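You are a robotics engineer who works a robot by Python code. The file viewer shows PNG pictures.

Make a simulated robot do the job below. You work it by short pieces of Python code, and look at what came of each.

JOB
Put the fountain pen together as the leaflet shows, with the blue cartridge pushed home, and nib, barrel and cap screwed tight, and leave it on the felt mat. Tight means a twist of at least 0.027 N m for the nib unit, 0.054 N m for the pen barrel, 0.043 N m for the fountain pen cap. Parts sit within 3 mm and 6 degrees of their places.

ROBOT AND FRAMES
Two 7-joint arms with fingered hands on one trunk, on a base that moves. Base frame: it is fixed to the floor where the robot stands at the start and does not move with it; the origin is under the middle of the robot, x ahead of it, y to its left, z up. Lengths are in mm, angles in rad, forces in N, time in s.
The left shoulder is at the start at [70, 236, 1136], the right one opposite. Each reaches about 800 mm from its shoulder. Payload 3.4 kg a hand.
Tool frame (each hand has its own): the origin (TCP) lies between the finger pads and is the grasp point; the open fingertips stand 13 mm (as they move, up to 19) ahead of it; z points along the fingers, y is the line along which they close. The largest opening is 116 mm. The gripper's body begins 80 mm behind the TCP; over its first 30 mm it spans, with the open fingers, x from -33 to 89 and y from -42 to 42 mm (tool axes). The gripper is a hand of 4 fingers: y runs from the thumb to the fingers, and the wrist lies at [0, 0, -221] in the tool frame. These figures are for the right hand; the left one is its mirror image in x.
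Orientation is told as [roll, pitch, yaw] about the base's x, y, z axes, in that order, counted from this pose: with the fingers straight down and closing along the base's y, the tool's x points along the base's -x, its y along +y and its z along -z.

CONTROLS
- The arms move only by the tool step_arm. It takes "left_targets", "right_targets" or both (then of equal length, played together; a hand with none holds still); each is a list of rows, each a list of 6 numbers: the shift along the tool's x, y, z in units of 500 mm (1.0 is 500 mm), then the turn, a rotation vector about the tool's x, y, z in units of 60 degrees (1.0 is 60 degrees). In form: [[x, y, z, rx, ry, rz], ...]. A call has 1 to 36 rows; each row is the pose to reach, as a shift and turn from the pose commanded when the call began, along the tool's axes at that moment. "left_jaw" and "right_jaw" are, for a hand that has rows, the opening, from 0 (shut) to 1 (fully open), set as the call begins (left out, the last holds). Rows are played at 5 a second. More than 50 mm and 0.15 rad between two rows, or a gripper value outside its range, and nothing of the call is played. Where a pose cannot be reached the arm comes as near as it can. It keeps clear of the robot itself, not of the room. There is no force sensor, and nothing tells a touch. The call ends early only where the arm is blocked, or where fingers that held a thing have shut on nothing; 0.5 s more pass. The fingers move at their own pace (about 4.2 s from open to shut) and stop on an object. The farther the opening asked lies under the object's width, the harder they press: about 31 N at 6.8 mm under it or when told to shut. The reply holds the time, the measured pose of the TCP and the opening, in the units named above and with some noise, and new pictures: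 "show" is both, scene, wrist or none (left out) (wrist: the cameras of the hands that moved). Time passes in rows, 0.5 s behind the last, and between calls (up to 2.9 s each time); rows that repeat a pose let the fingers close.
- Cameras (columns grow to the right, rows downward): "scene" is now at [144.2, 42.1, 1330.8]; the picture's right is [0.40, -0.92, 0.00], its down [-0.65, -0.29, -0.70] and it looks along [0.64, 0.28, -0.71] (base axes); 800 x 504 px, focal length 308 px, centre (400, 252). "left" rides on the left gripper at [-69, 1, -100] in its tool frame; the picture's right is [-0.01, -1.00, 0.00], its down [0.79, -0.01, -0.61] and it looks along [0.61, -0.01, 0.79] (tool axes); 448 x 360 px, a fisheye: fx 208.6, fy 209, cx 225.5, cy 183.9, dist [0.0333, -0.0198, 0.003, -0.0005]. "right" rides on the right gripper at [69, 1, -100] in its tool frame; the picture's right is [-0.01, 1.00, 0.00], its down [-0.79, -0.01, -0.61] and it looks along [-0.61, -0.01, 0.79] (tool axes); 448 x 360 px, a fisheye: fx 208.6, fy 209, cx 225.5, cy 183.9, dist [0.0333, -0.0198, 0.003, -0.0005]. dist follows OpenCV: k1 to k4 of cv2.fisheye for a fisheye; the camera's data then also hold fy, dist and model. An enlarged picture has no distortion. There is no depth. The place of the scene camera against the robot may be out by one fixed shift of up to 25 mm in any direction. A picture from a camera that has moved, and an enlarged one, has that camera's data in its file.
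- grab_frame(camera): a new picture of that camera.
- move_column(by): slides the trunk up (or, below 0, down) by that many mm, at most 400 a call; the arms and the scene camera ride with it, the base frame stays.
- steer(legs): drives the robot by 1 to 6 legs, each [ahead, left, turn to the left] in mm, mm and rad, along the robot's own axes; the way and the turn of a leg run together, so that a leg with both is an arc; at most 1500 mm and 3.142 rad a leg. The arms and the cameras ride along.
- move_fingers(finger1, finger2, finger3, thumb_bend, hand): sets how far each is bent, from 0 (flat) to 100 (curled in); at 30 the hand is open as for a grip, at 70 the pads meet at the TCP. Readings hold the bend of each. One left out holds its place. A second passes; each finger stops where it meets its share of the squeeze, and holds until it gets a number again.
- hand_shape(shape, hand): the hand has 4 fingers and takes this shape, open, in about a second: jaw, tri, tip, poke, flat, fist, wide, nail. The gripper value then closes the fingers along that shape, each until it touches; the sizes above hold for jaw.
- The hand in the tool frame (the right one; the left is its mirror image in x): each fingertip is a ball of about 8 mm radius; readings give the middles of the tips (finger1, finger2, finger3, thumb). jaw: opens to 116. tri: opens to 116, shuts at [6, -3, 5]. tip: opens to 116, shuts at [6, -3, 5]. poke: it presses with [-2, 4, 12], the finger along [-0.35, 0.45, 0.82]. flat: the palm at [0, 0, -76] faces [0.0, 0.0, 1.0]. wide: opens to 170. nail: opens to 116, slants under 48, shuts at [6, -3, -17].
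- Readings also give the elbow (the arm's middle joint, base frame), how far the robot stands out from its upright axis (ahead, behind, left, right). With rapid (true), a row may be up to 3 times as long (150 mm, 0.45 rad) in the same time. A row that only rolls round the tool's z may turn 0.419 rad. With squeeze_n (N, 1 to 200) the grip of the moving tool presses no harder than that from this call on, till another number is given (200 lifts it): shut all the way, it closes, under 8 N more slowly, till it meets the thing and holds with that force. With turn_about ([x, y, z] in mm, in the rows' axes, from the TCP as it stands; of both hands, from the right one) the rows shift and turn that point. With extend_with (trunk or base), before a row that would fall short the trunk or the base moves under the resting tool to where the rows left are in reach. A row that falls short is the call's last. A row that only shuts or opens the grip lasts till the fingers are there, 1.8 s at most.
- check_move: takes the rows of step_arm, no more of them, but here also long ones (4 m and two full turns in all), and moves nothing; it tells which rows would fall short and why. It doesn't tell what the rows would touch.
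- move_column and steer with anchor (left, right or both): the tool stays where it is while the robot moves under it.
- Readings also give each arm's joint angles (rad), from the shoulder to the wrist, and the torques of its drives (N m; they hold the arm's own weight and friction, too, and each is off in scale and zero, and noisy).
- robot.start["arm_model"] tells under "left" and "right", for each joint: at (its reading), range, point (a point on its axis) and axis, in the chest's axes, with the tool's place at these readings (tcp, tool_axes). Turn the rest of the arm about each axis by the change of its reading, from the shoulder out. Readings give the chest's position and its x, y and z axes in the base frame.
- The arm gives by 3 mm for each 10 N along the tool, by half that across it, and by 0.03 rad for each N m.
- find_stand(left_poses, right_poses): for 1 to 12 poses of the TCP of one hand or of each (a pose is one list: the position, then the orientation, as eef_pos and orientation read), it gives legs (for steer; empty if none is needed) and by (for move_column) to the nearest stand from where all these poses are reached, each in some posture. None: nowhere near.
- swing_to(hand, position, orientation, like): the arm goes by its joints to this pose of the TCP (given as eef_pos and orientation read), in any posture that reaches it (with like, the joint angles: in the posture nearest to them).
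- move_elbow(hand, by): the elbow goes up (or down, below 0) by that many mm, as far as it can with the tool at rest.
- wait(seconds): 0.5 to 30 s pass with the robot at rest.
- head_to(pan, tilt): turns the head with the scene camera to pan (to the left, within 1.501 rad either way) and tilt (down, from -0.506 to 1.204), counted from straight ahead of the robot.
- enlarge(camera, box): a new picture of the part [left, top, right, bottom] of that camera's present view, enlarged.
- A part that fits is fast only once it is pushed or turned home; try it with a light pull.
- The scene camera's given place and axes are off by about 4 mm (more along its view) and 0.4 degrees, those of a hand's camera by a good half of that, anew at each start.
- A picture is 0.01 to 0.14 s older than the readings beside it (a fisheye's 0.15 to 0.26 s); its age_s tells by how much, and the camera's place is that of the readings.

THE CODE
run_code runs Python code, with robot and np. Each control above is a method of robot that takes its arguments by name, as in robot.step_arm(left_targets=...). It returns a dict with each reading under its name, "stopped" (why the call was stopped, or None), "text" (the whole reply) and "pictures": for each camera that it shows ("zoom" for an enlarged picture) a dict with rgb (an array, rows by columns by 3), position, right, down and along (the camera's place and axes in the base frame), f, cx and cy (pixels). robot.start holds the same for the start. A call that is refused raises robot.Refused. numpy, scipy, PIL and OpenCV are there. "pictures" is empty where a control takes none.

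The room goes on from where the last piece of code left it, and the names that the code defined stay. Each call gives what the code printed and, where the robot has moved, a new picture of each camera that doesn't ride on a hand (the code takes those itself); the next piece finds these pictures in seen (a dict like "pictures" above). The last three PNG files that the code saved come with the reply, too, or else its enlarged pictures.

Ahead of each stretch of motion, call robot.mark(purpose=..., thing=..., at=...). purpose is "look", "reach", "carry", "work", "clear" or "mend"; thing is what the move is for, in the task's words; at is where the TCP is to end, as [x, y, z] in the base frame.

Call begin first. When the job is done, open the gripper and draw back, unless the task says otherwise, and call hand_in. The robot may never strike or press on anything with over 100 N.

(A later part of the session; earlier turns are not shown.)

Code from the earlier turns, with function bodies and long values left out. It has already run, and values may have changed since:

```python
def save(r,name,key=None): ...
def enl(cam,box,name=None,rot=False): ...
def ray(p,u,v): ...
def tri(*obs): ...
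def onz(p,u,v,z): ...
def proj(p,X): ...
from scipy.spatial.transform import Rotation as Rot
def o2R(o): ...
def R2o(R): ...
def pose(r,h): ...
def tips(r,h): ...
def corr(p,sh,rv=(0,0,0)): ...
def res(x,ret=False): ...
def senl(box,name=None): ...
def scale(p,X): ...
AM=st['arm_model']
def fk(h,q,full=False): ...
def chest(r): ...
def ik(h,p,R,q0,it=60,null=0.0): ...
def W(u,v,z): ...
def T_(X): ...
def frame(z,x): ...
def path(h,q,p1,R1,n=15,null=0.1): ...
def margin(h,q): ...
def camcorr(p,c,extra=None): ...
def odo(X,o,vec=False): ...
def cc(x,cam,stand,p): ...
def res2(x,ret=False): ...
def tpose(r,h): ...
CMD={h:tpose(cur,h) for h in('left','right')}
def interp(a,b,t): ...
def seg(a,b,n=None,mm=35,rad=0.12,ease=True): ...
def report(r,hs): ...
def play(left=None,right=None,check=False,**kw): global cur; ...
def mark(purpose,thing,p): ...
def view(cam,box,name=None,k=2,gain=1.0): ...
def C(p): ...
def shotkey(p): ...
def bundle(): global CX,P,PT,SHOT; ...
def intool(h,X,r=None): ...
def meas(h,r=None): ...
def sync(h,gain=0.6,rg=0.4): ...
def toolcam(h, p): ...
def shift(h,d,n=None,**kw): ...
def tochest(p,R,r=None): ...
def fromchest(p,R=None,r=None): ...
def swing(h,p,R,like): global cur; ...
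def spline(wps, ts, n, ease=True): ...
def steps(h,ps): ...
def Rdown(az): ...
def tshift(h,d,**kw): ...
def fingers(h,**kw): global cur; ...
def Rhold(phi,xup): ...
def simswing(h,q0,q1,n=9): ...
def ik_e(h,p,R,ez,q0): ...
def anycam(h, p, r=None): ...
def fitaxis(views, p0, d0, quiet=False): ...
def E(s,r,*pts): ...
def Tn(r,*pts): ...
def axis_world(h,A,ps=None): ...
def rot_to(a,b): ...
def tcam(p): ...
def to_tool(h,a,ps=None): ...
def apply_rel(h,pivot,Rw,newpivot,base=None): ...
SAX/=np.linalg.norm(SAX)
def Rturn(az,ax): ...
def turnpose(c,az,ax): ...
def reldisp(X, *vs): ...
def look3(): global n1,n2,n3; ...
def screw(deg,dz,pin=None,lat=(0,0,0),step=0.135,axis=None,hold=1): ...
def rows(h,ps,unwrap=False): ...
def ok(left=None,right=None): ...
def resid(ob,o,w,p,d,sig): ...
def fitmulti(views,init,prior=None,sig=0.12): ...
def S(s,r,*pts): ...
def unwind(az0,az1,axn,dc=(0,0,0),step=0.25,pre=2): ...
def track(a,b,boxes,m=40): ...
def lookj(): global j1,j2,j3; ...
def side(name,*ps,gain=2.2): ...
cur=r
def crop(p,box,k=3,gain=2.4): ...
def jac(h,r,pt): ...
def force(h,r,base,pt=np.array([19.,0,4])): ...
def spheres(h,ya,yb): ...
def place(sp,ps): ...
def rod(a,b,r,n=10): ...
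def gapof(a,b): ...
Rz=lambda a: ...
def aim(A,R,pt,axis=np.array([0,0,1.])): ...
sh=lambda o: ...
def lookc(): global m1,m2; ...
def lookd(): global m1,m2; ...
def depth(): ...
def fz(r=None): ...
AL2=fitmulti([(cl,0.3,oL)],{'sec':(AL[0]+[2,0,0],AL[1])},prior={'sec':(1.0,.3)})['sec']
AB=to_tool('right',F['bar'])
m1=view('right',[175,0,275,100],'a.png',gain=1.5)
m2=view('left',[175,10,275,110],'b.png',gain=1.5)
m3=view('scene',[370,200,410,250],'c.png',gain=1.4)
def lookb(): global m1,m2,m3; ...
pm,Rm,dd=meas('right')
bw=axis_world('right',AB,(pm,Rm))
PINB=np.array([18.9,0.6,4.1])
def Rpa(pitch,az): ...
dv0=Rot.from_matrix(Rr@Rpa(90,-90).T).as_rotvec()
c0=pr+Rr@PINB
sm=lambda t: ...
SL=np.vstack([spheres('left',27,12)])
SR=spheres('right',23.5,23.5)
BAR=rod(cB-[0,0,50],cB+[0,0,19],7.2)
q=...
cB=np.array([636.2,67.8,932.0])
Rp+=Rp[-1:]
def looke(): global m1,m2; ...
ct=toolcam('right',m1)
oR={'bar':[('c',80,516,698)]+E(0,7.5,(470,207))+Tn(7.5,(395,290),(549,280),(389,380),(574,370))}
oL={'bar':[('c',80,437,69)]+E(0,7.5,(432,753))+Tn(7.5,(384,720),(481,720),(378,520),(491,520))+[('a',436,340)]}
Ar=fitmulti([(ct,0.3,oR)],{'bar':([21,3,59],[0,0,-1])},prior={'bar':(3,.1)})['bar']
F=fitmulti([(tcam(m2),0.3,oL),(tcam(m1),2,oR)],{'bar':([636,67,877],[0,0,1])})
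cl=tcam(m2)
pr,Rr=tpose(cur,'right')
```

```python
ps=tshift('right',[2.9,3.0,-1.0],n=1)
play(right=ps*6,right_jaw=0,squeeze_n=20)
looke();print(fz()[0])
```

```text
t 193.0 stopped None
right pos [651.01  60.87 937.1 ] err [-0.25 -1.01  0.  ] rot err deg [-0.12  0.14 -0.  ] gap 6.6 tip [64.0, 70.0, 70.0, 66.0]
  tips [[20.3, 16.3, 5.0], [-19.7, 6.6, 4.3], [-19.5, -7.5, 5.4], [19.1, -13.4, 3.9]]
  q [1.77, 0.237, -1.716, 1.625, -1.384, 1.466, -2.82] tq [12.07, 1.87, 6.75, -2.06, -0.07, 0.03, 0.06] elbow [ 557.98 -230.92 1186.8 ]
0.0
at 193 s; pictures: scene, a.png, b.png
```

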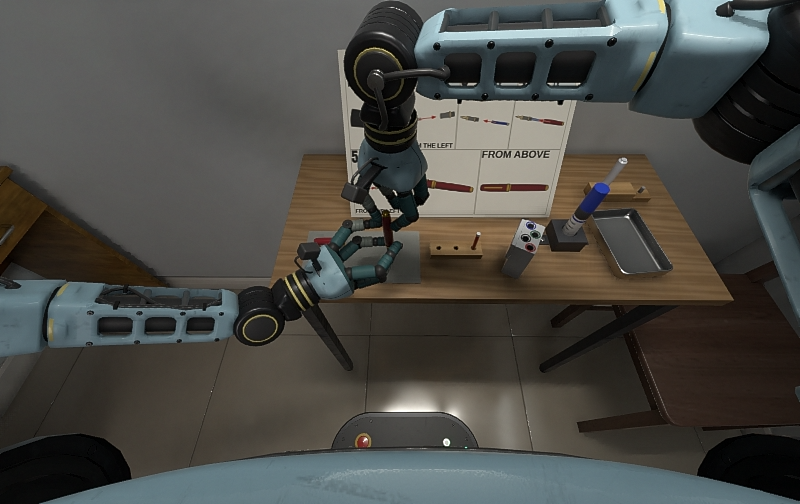

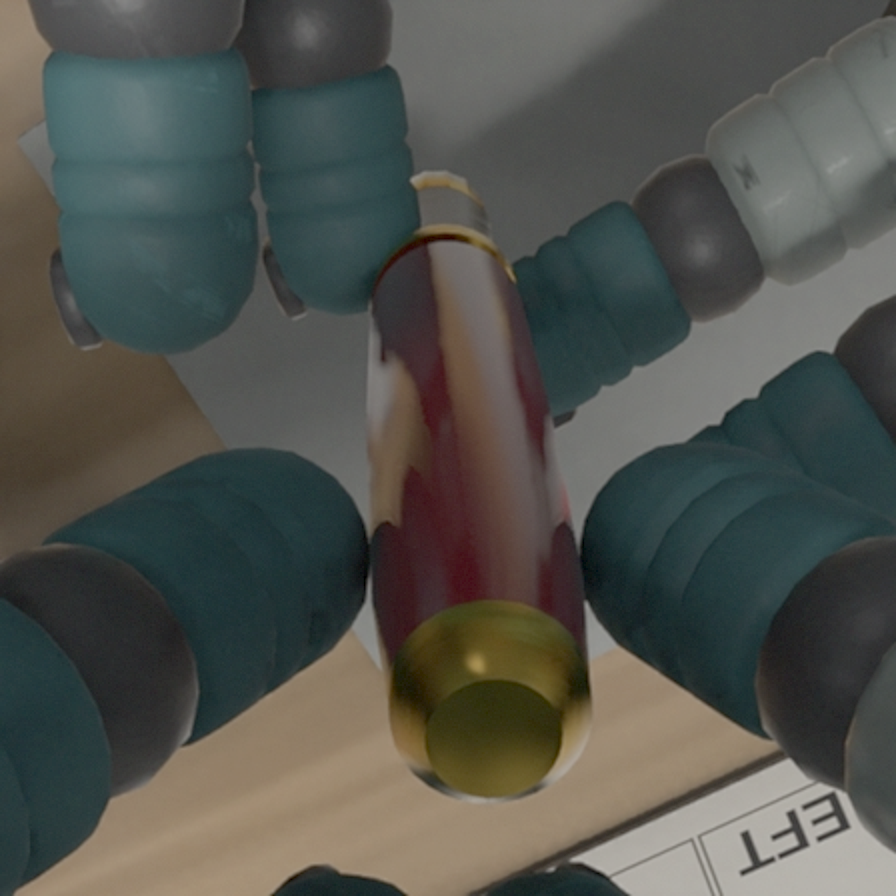

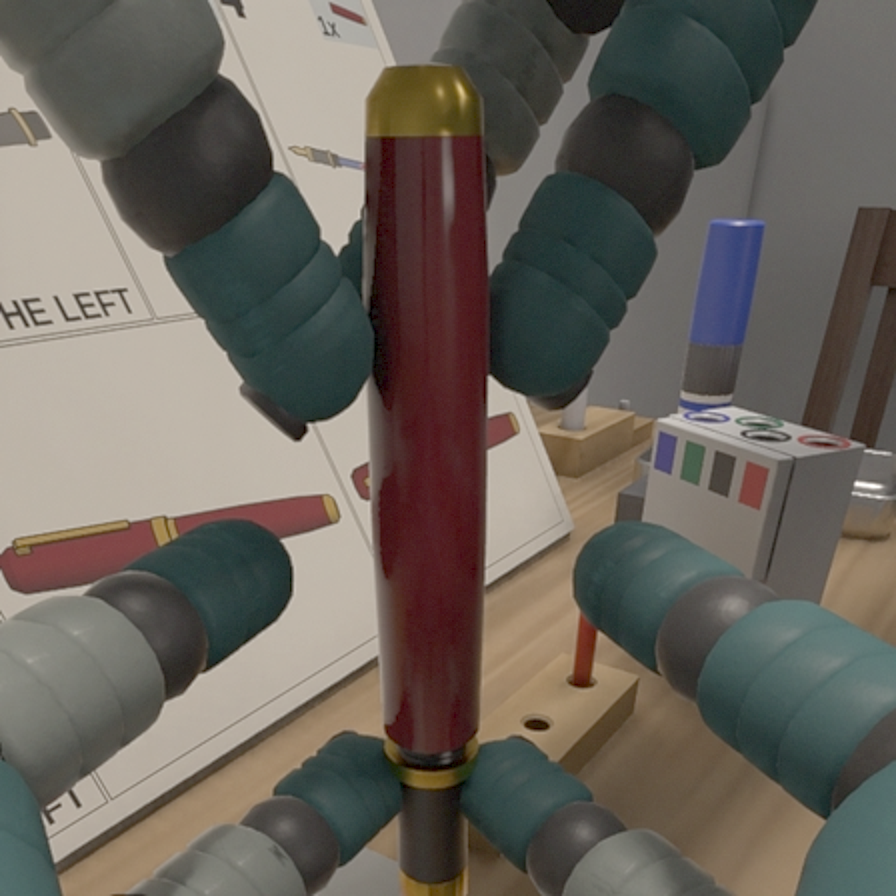

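```python
PB=np.array([19.2,1.5,4.2]);ax=np.array([0,0,1.])
ps=[CMD['right']]+screw(160,1.9,pin=PB,lat=CMD['right'][1]@[-0.3,-0.7,0],step=0.145)
mark('work','pen barrel',ps[-1][0])
play(right=ps)
def lookf():
    global m1,m2,m3
    m1=view('right',[175,80,280,185],'a.png',gain=1.7)
    m2=view('left',[140,40,315,215],'b.png',gain=1.8)
    m3=view('left',[190,165,265,240],'c.png',gain=1.8)
    print('press',fz()[0],cur['left_fingertips'][1:3])
lookf()
```

```text
t 197.8 stopped None
right pos [616.36  75.85 936.1 ] err [-0.29 -0.98  0.9 ] rot err deg [-0.03 -0.17 -0.15] gap 7.6 tip [66.0, 72.0, 71.0, 67.0]
  tips [[18.5, 14.0, 3.2], [-19.2, 5.1, 4.8], [-18.8, -4.6, 4.5], [19.2, -10.4, 3.0]]
  q [1.962, 0.166, -1.888, 1.714, -1.213, 1.285, 0.044] tq [11.23, 3.1, 6.45, -2.45, -0.09, -0.25, 0.04] elbow [ 546.43 -209.87 1235.1 ]
press 0.7 [[18.6, 11.9, 6.3], [18.3, -10.6, 4.6]]
at 198 s; pictures: scene, a.png, b.png, c.png
```

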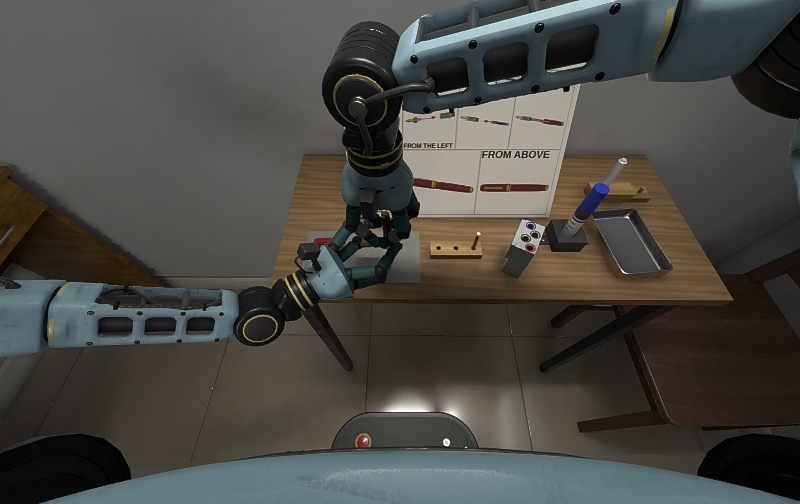

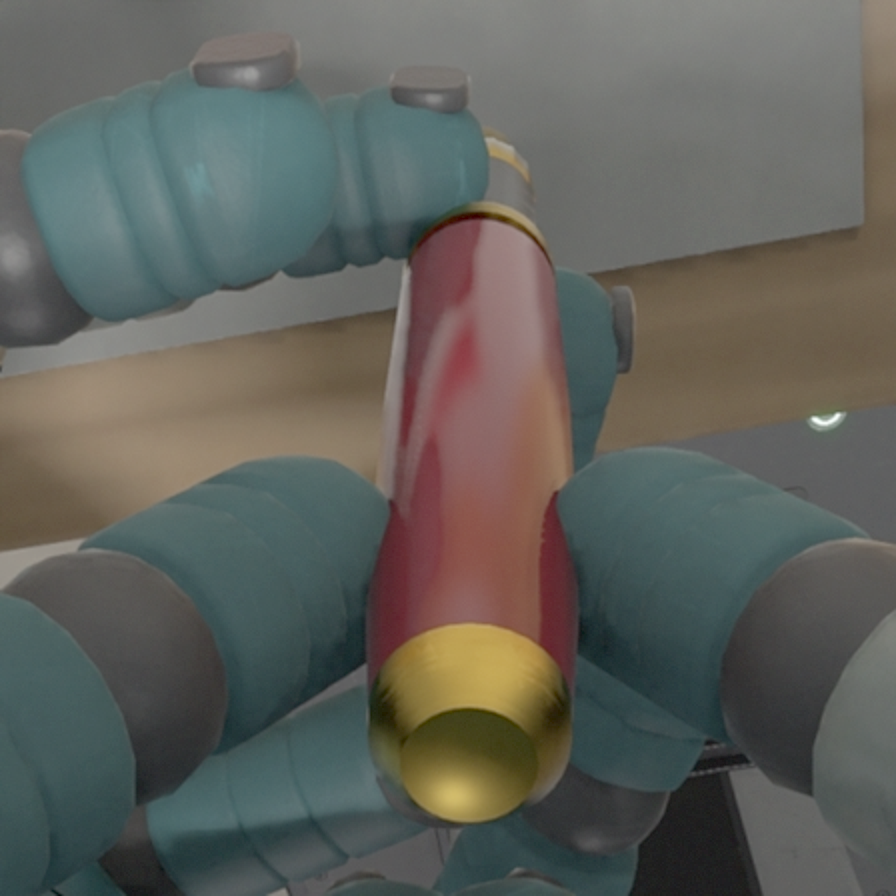

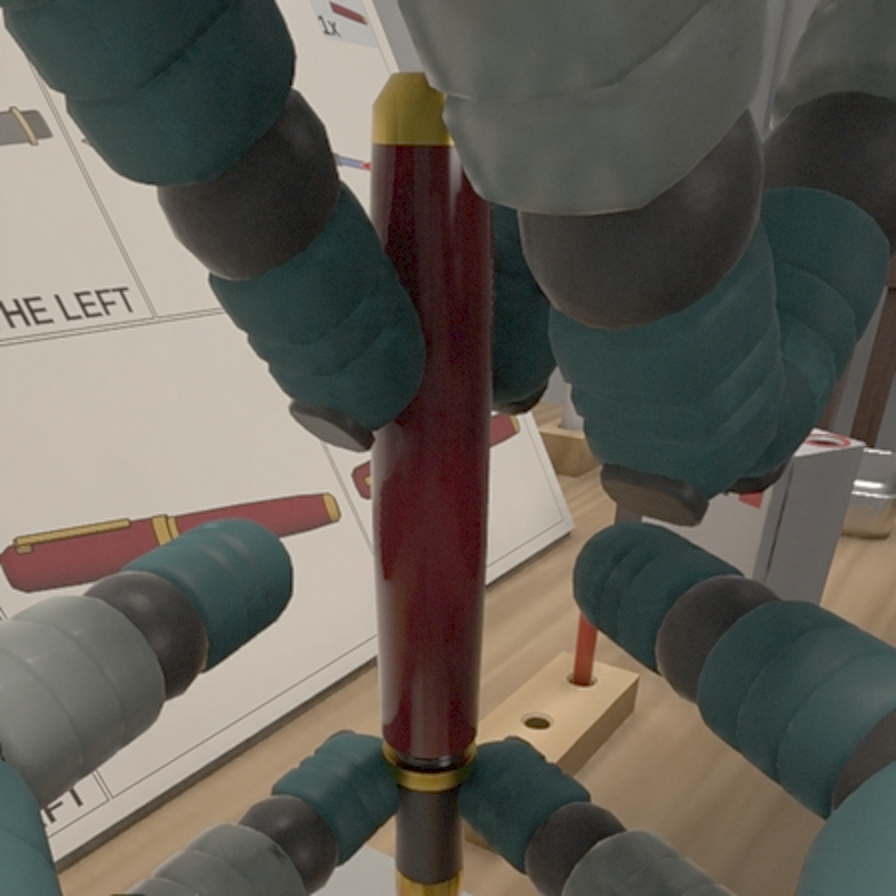

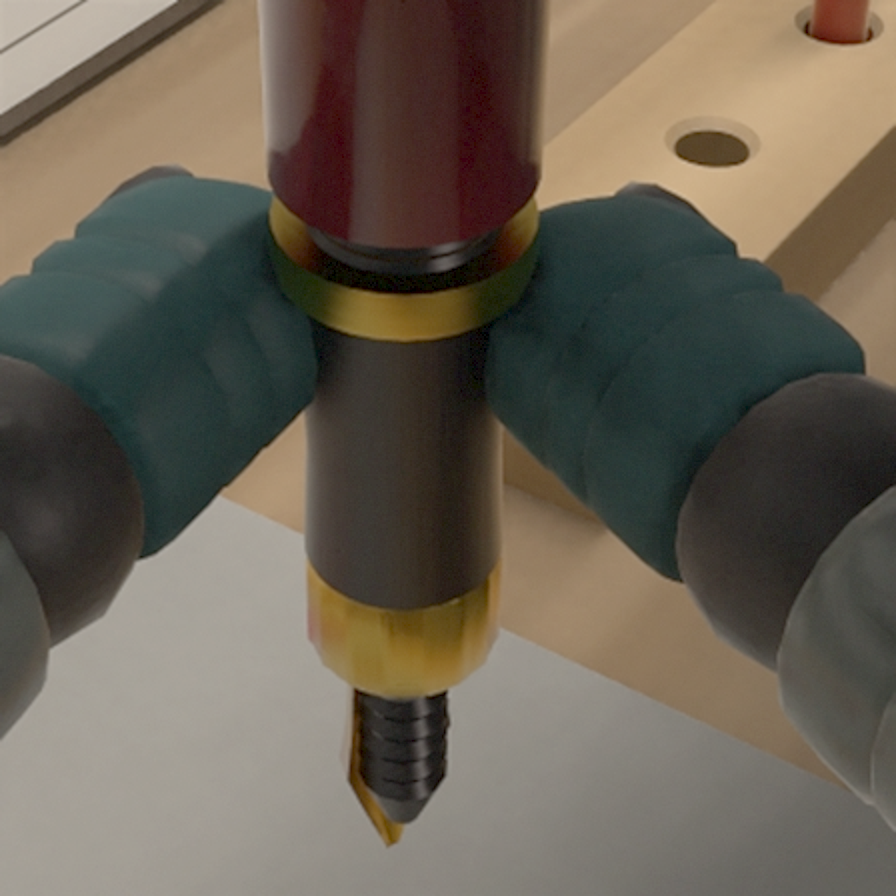

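```python
PB=np.array([18.0,0.2,4.2])
ps=screw(166,0.7,pin=PB,lat=[1.8,-2.9,0],step=0.145)
if ok(right=ps):
    play(right=ps)
    lookf();print(CMD['right'][0]+CMD['right'][1]@PB)
```

```text
t 202.3 stopped None
right pos [654.06  71.66 934.1 ] err [-0.05 -0.   -0.4 ] rot err deg [-0.22 -0.07 -0.08] gap 6.4 tip [66.0, 72.0, 71.0, 67.0]
  tips [[18.5, 14.0, 3.2], [-19.2, 5.1, 4.8], [-18.8, -4.6, 4.5], [17.8, -11.3, 4.4]]
  q [2.238, -0.016, -2.243, 1.576, -0.785, 1.047, 2.635] tq [10.55, 3.51, 4.5, -4.5, 0.04, 0.0, 0.02] elbow [ 519.12 -166.4  1290.5 ]
press 0.9 [[18.6, 11.9, 6.3], [18.3, -10.6, 4.6]]
[636.13  70.61 930.3 ]
at 202 s; pictures: scene, a.png, b.png, c.png
```

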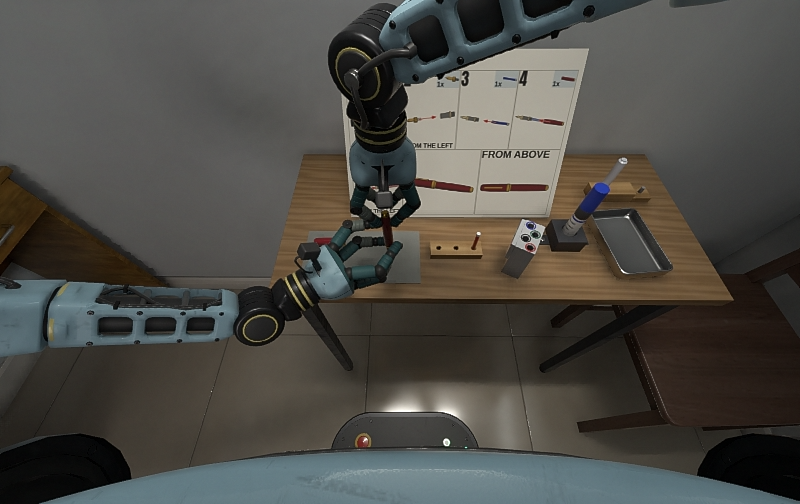

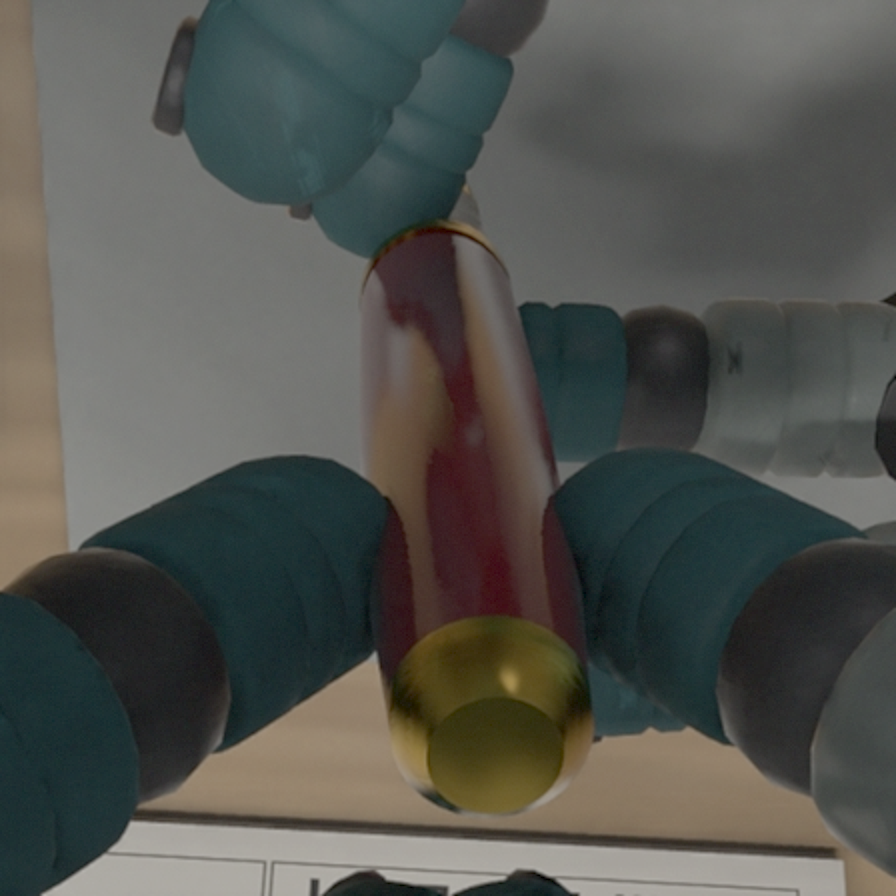

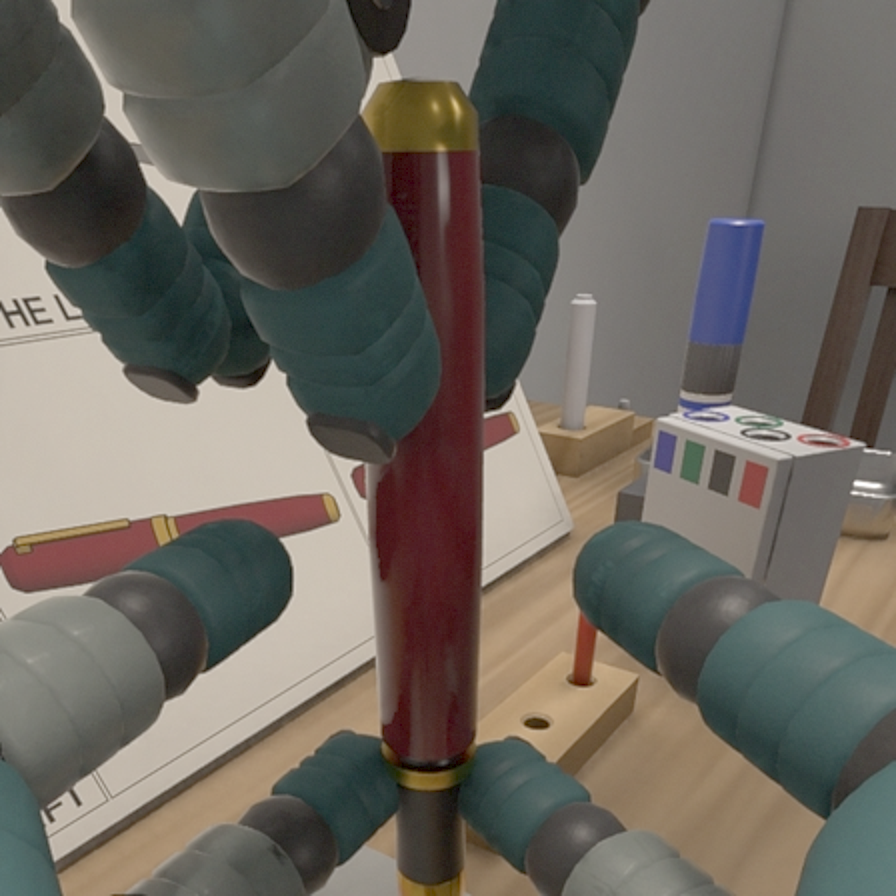

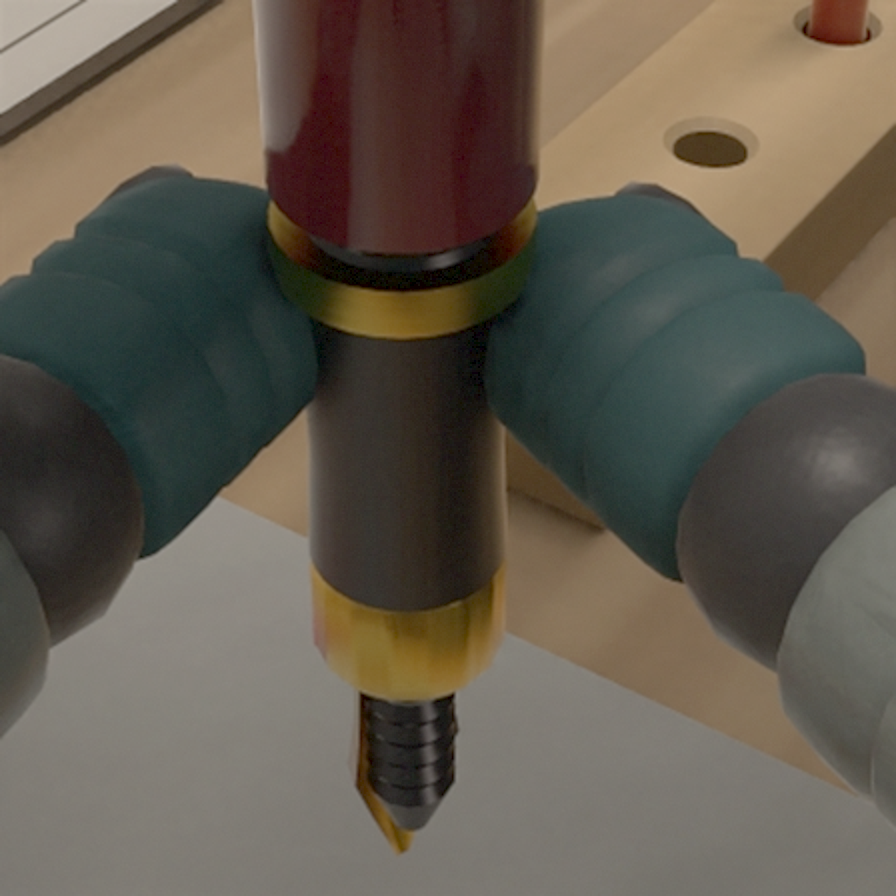

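```python
def back(deg,dc=(0,0,0),jaw=0.225):
    p,R=CMD['right'];c=p+R@PB;n=int(np.ceil(np.radians(deg)/0.24));ps=[CMD['right']]*2
    for i in range(1,n+1):
        t=i/n;t=0.7*t+0.3*(3*t*t-2*t**3);Rn=Rot.from_rotvec(ax*np.radians(deg)*t).as_matrix()@R
        ps.append((c+np.array(dc)*min(1,2*t)-Rn@PB,Rn))
    ps+=ps[-1:]
    assert ok(right=ps)
    play(right=ps,right_jaw=jaw,rapid=True)
back(326)
looke()
```

```text
t 208.6 stopped None
right pos [652.27  60.99 933.8 ] err [ 0.65 -0.44 -0.7 ] rot err deg [ 0.04  0.18 -0.  ] gap 27.6 tip [61.0, 61.0, 61.0, 60.0]
  tips [[19.0, 20.8, 4.5], [-19.1, 20.4, 3.8], [-19.8, -19.9, 4.9], [17.9, -21.1, 4.1]]
  q [1.759, 0.236, -1.714, 1.62, -1.391, 1.463, -2.826] tq [11.78, 1.45, 6.9, -2.11, -0.07, 0.07, 0.0] elbow [ 558.8  -230.49 1178.8 ]
at 209 s; pictures: scene, a.png, b.png
```

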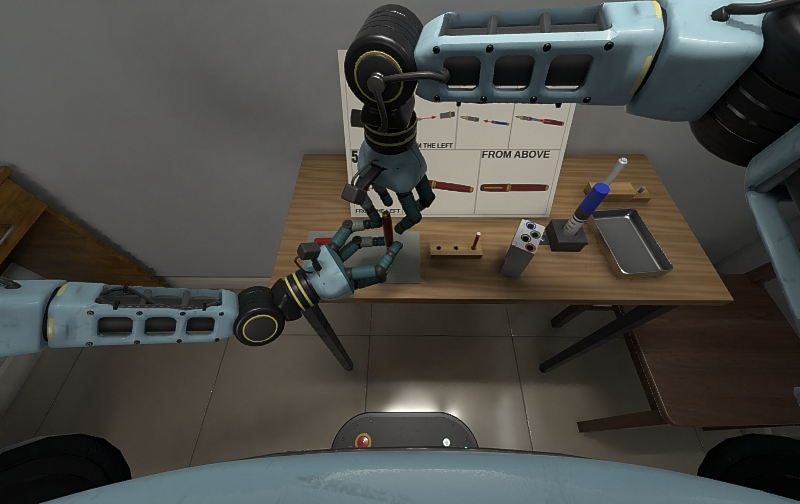

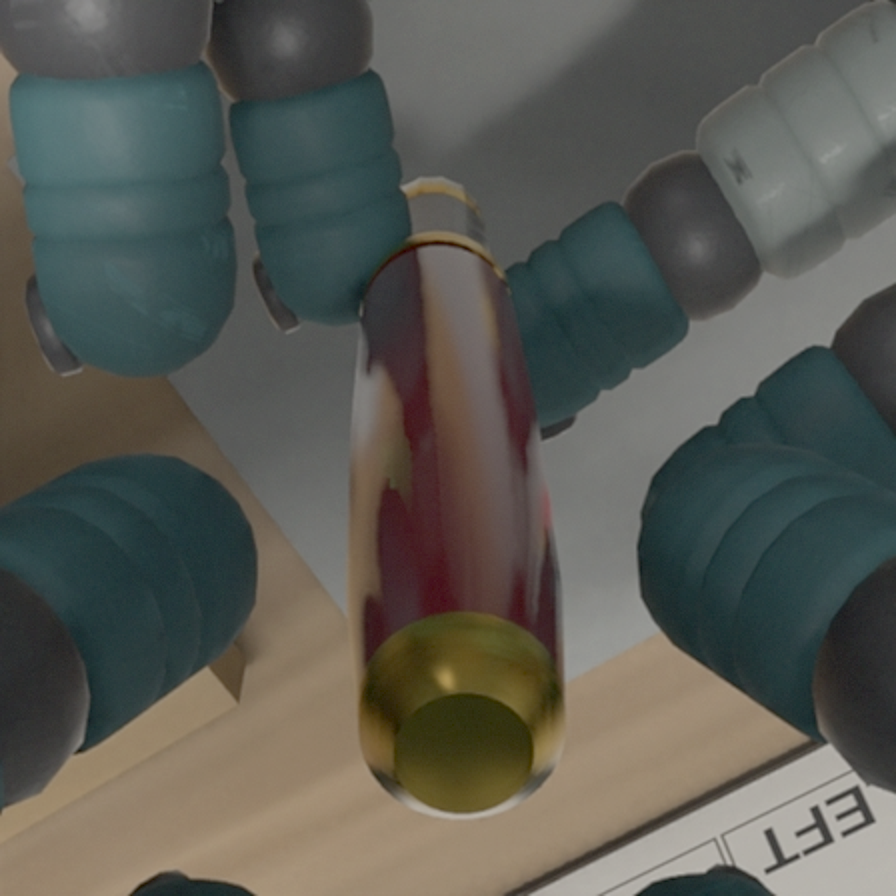

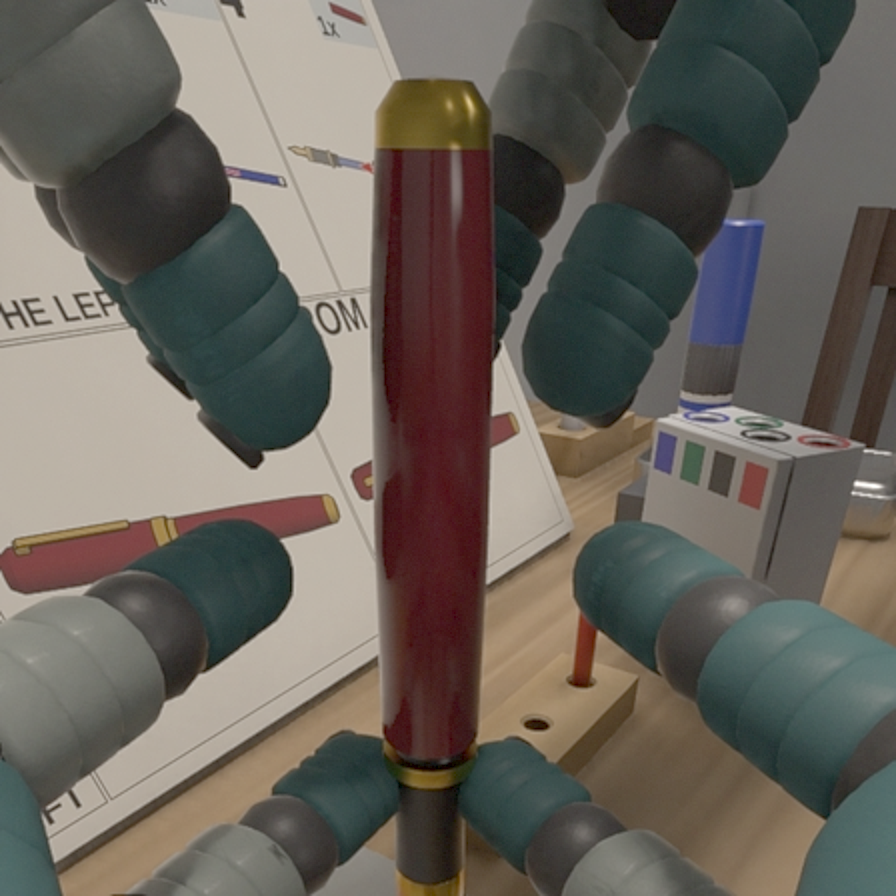

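```python
ps=[CMD['right']]*5+screw(326,1.5,pin=PB,lat=[0.3,-0.8,0],step=0.191)
print(len(ps))
if ok(right=ps):
    play(right=ps,right_jaw=0,rapid=True)
    lookf()
```

```text
36
t 217.9 stopped None
right pos [652.79  69.69 932.9 ] err [-1.61 -1.17 -0.1 ] rot err deg [ 0.01 -0.17 -0.14] gap 7.8 tip [67.0, 72.0, 72.0, 66.0]
  tips [[19.3, 13.2, 5.0], [-20.1, 5.5, 4.0], [-19.2, -5.0, 4.3], [17.5, -10.9, 3.0]]
  q [2.213, 0.007, -2.217, 1.581, -0.827, 1.061, 2.656] tq [10.98, 4.14, 4.63, -4.76, -0.08, 0.13, -0.01] elbow [ 519.75 -171.77 1285.7 ]
press -1.3 [[18.6, 11.9, 6.3], [18.3, -10.6, 4.6]]
at 218 s; pictures: scene, a.png, b.png, c.png
```

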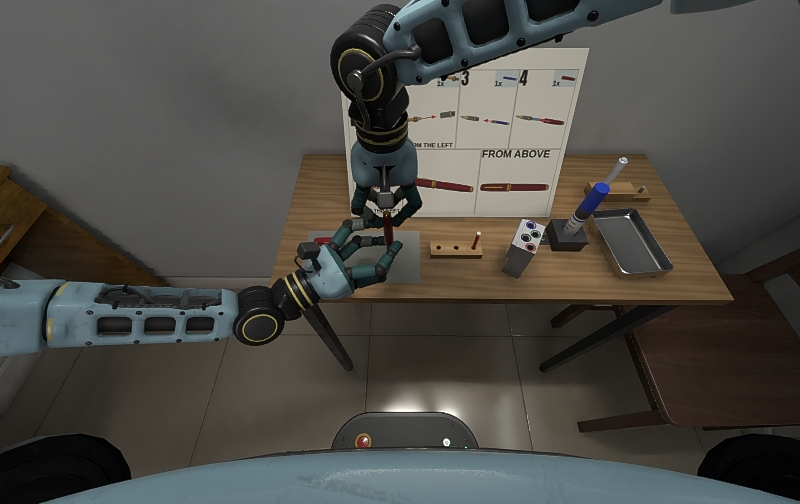

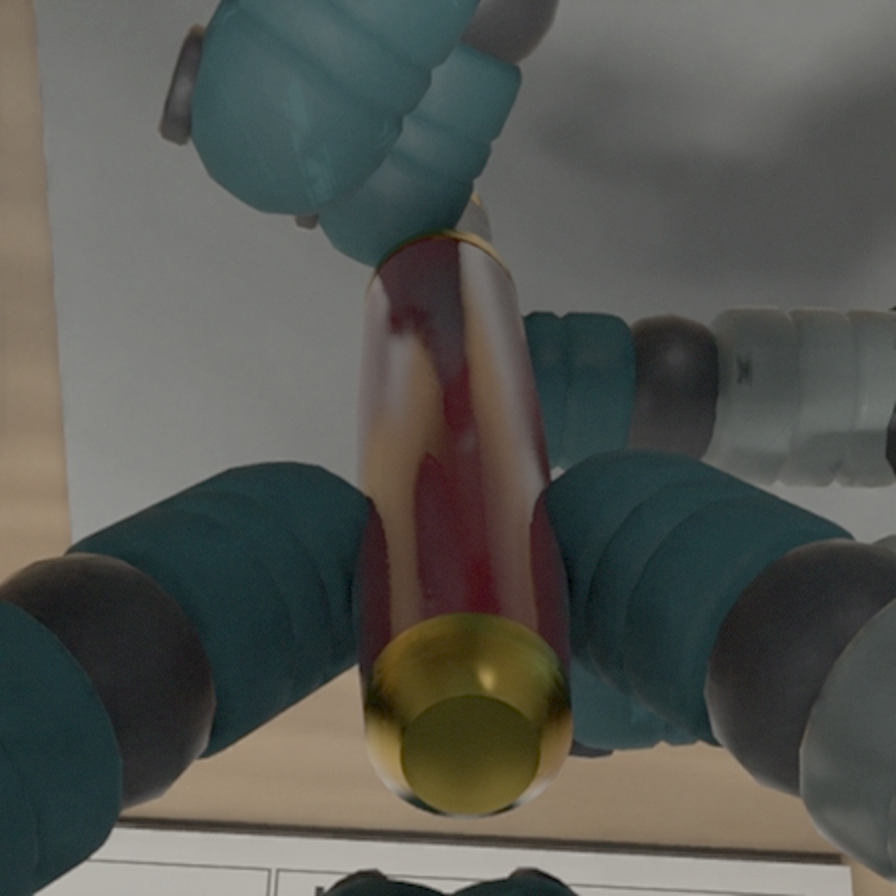

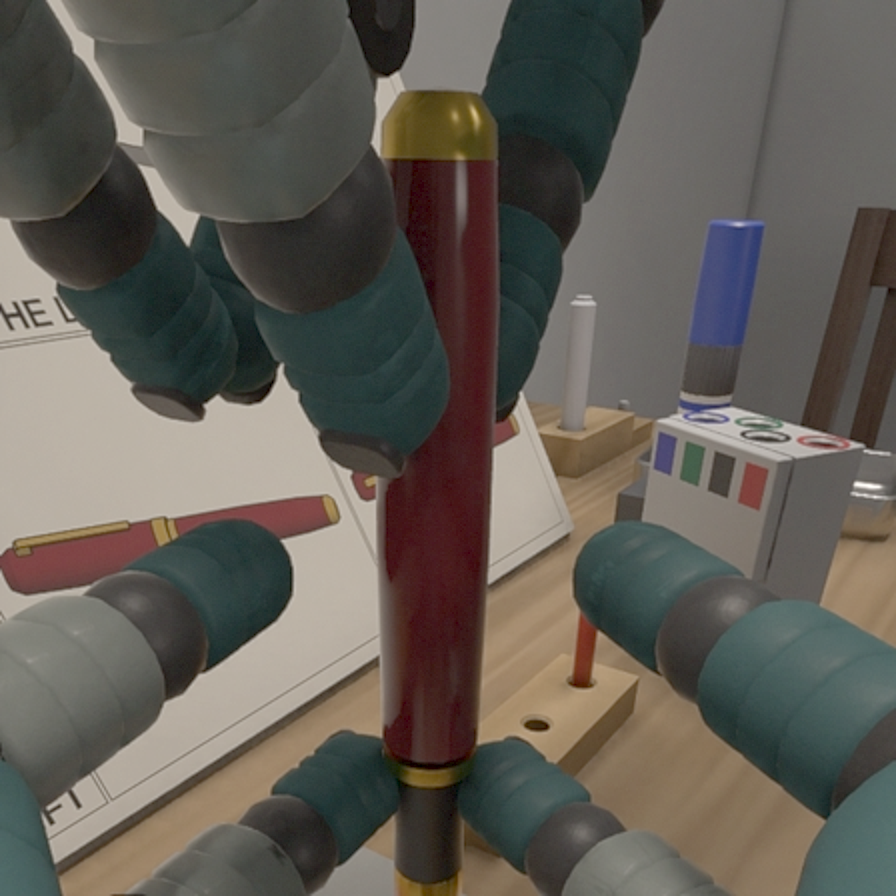

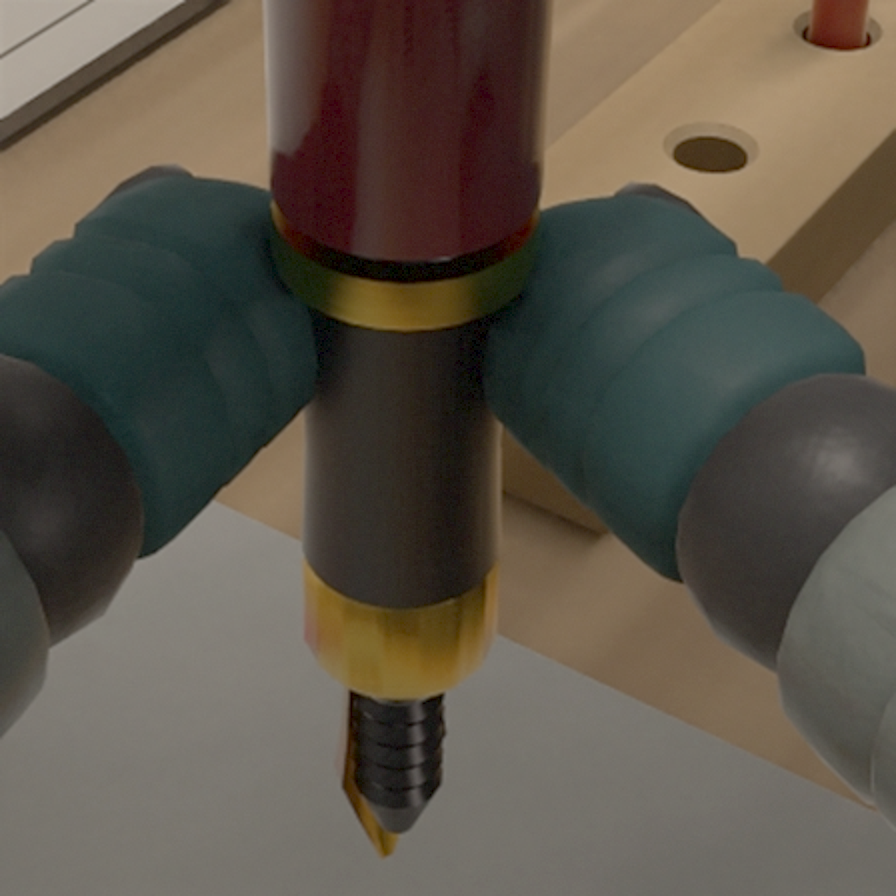

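```python
ref1=m1
back(326,dc=[0,0,0.8])
looke()
```

```text
t 224.3 stopped None
right pos [651.44  60.97 933.3 ] err [-0.48  0.34 -0.5 ] rot err deg [0.33 0.01 0.17] gap 25.6 tip [61.0, 61.0, 61.0, 61.0]
  tips [[19.2, 21.1, 4.8], [-18.8, 21.1, 4.0], [-19.1, -20.3, 3.7], [17.8, -21.2, 4.4]]
  q [1.758, 0.239, -1.712, 1.625, -1.393, 1.459, -2.826] tq [11.4, 2.3, 6.45, -1.6, -0.15, 0.02, 0.11] elbow [ 560.22 -231.01 1183.5 ]
at 224 s; pictures: scene, a.png, b.png
```

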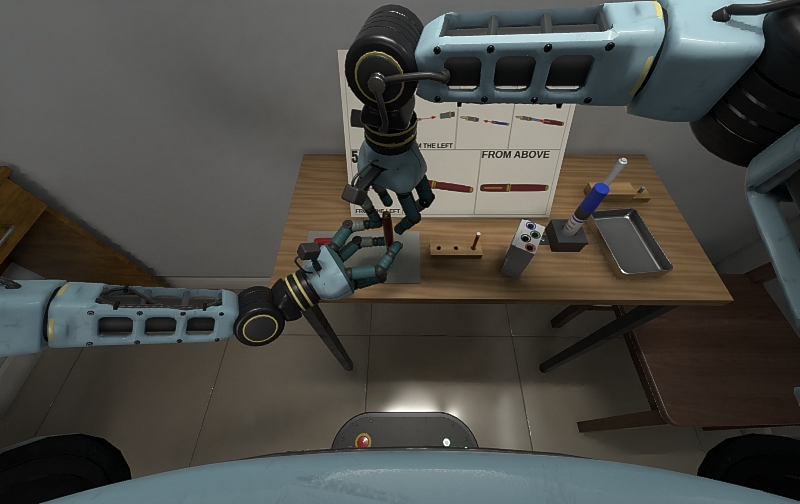

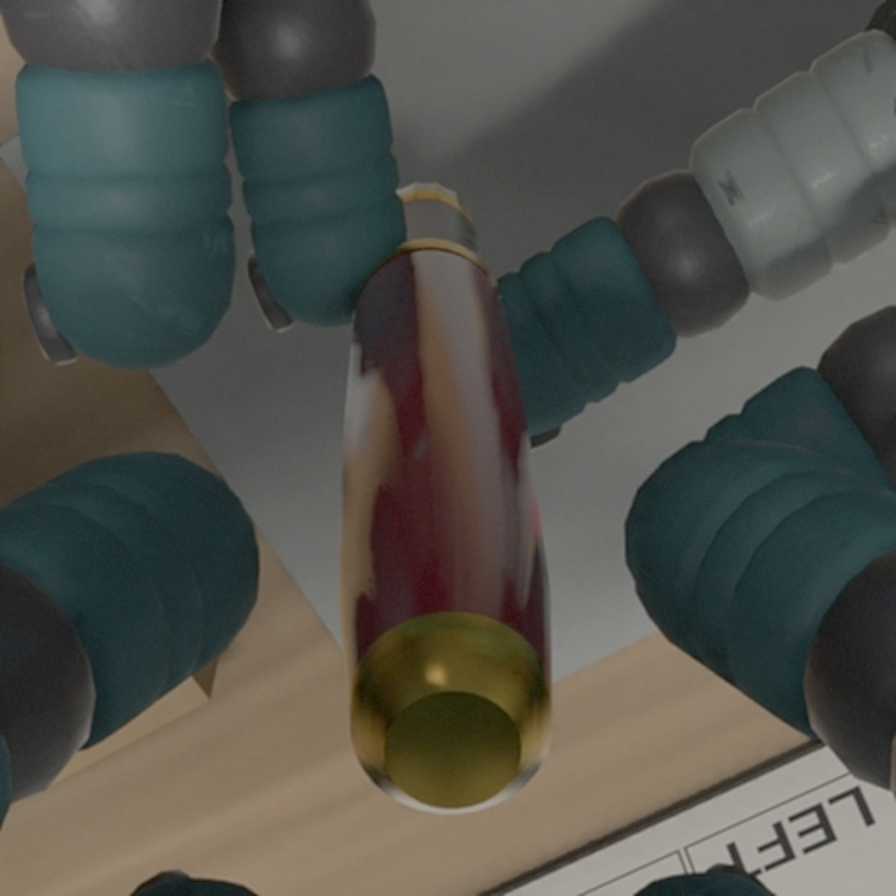

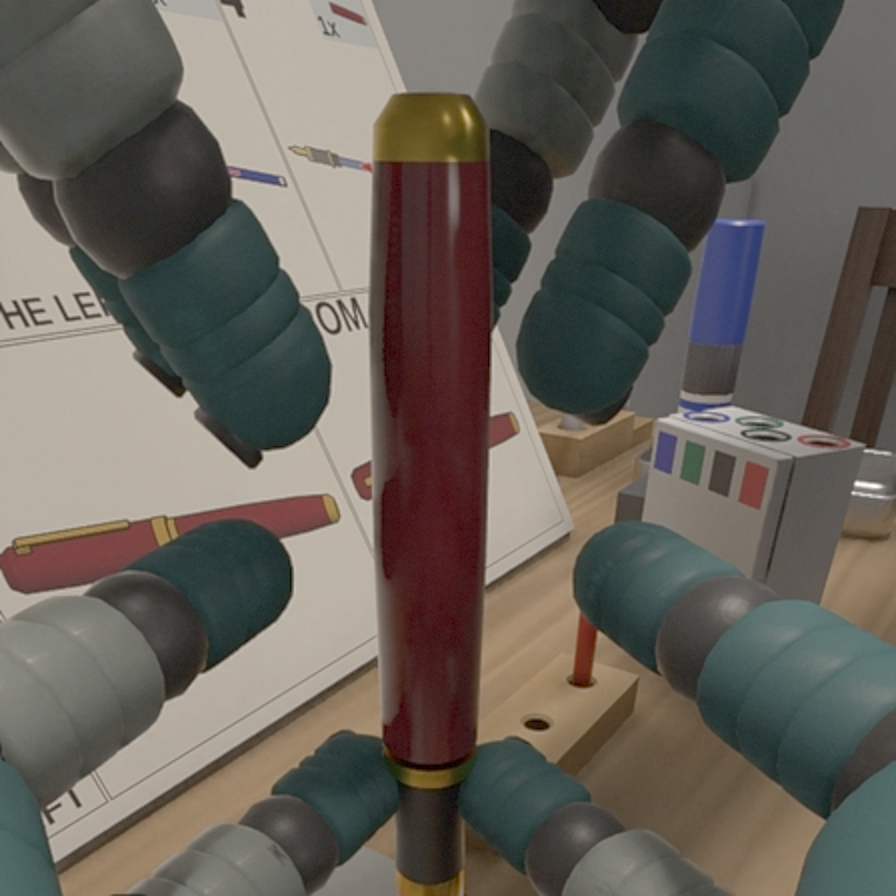

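```python
ps=[CMD['right']]*5+screw(326,2.2,pin=PB,lat=[0,0,0],step=0.191)
if ok(right=ps):
    play(right=ps,right_jaw=0,rapid=True)
    lookf()
```

```text
t 233.3 stopped None
right pos [653.99  70.45 931.1 ] err [-0.42 -0.42 -0.5 ] rot err deg [-0.06  0.05 -0.08] gap 9.8 tip [68.0, 72.0, 72.0, 65.0]
  tips [[19.1, 11.4, 3.9], [-18.4, 4.6, 3.0], [-18.2, -5.1, 3.5], [18.0, -12.5, 2.8]]
  q [2.196, 0.016, -2.203, 1.58, -0.852, 1.075, 2.669] tq [10.03, 3.84, 4.2, -3.94, -0.02, 0.18, 0.03] elbow [ 519.32 -178.23 1283.6 ]
press 1.0 [[18.6, 11.9, 6.3], [18.3, -10.6, 4.6]]
at 233 s; pictures: scene, a.png, b.png, c.png
```

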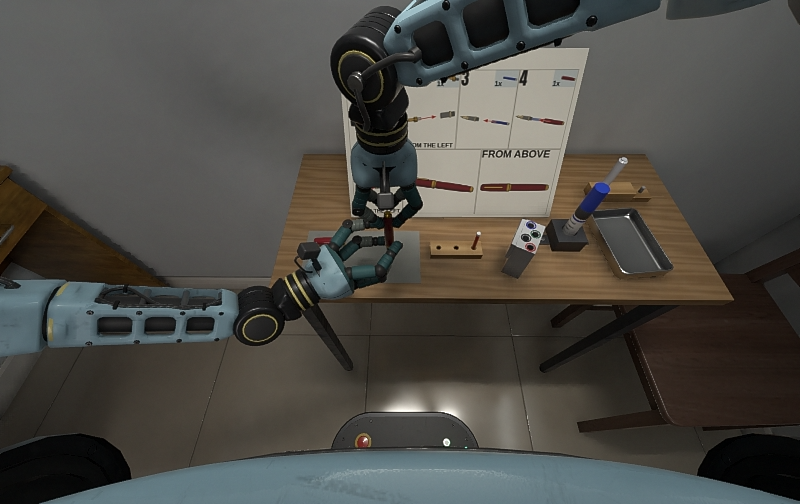

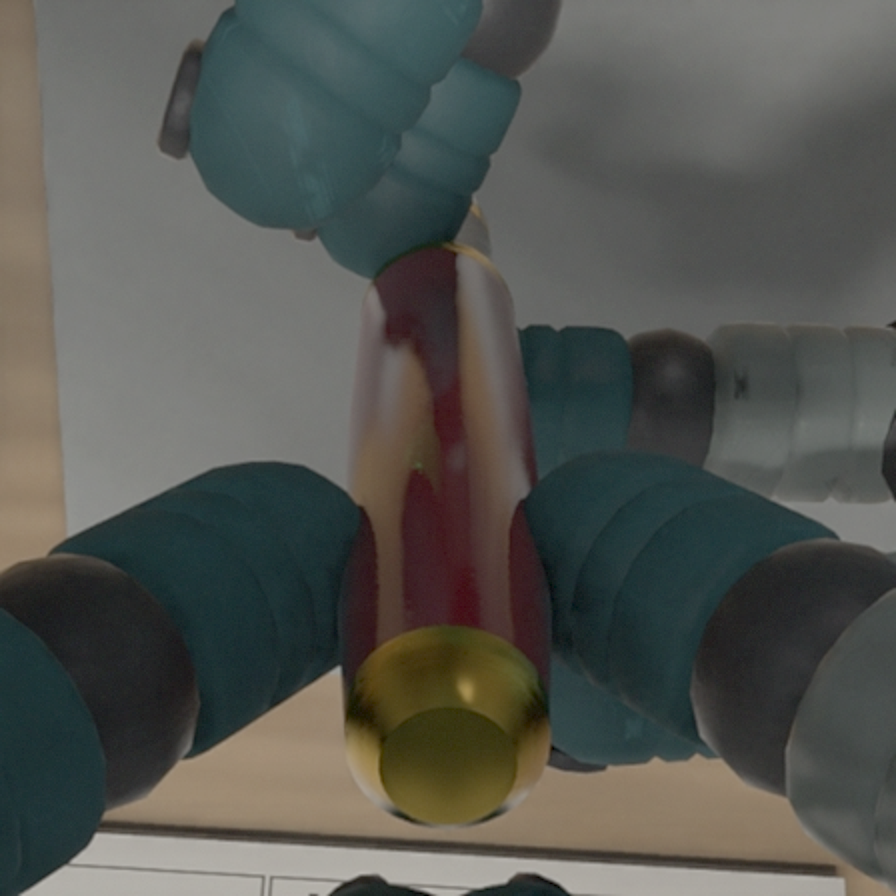

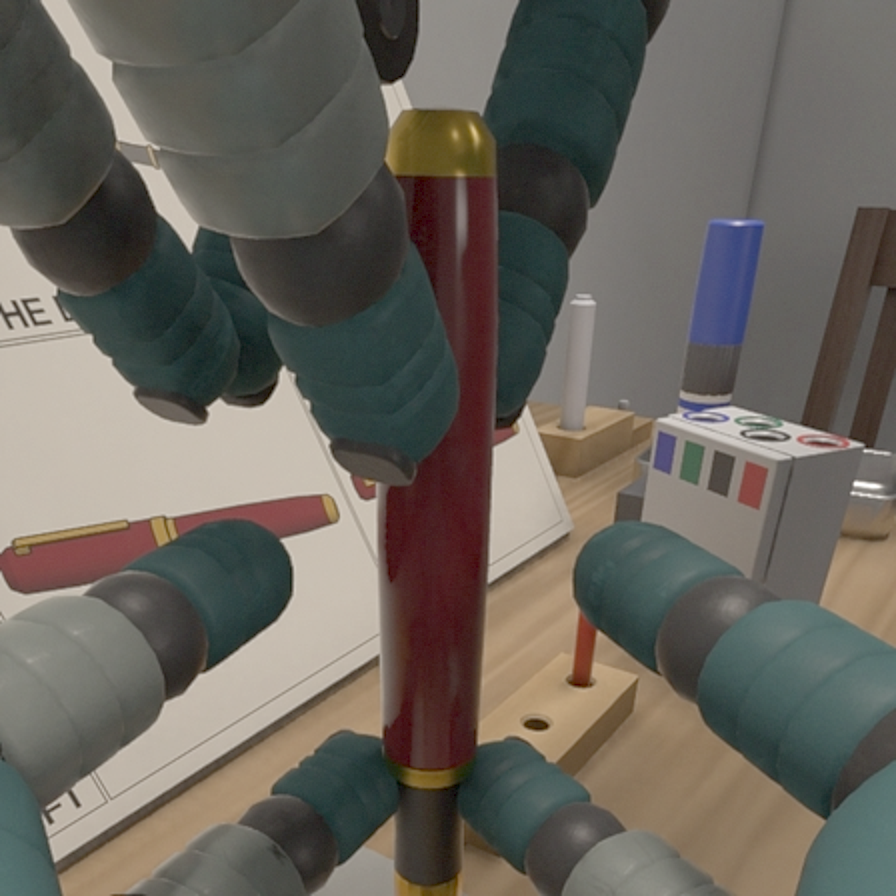

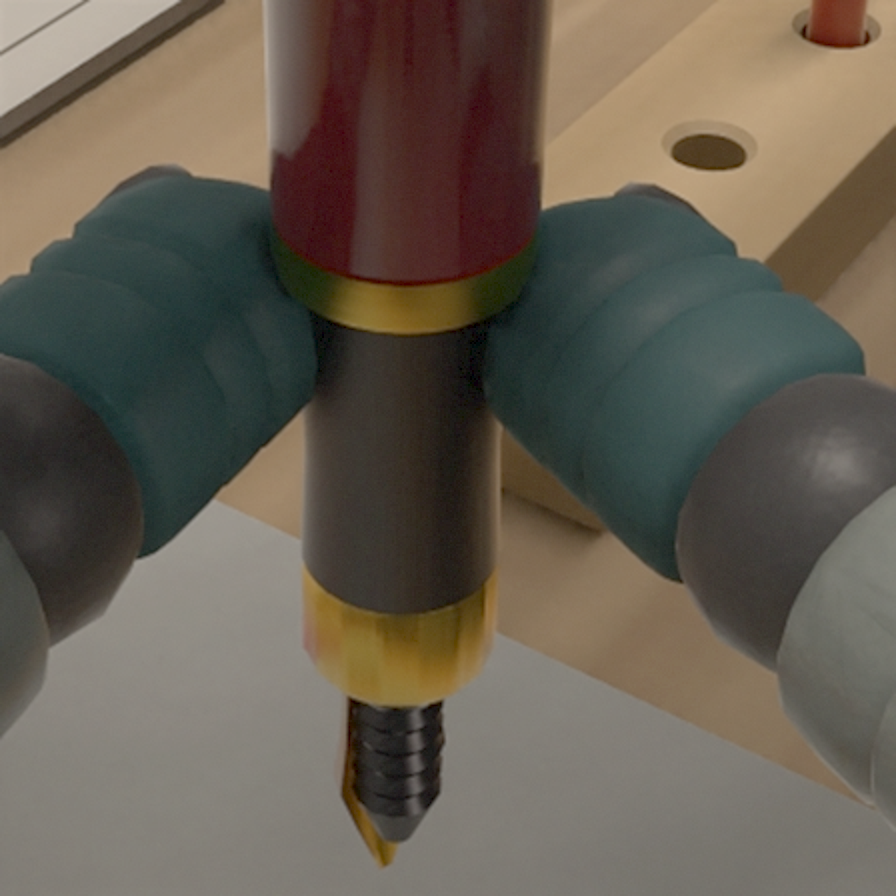

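```python
back(200,dc=[0,0,0.6])
looke()
```

```text
t 237.8 stopped None
right pos [618.92  61.74 932.  ] err [-0.99 -0.93 -0.2 ] rot err deg [-0.02  0.05  0.06] gap 25.0 tip [61.0, 61.0, 61.0, 62.0]
  tips [[18.8, 20.9, 5.1], [-19.4, 20.8, 4.8], [-18.8, -21.0, 4.3], [17.9, -20.9, 4.9]]
  q [1.897, 0.232, -1.834, 1.749, -1.286, 1.34, -0.548] tq [10.92, 2.96, 6.78, -2.7, -0.06, 0.15, -0.01] elbow [ 551.3  -230.54 1216.6 ]
at 238 s; pictures: scene, a.png, b.png
```

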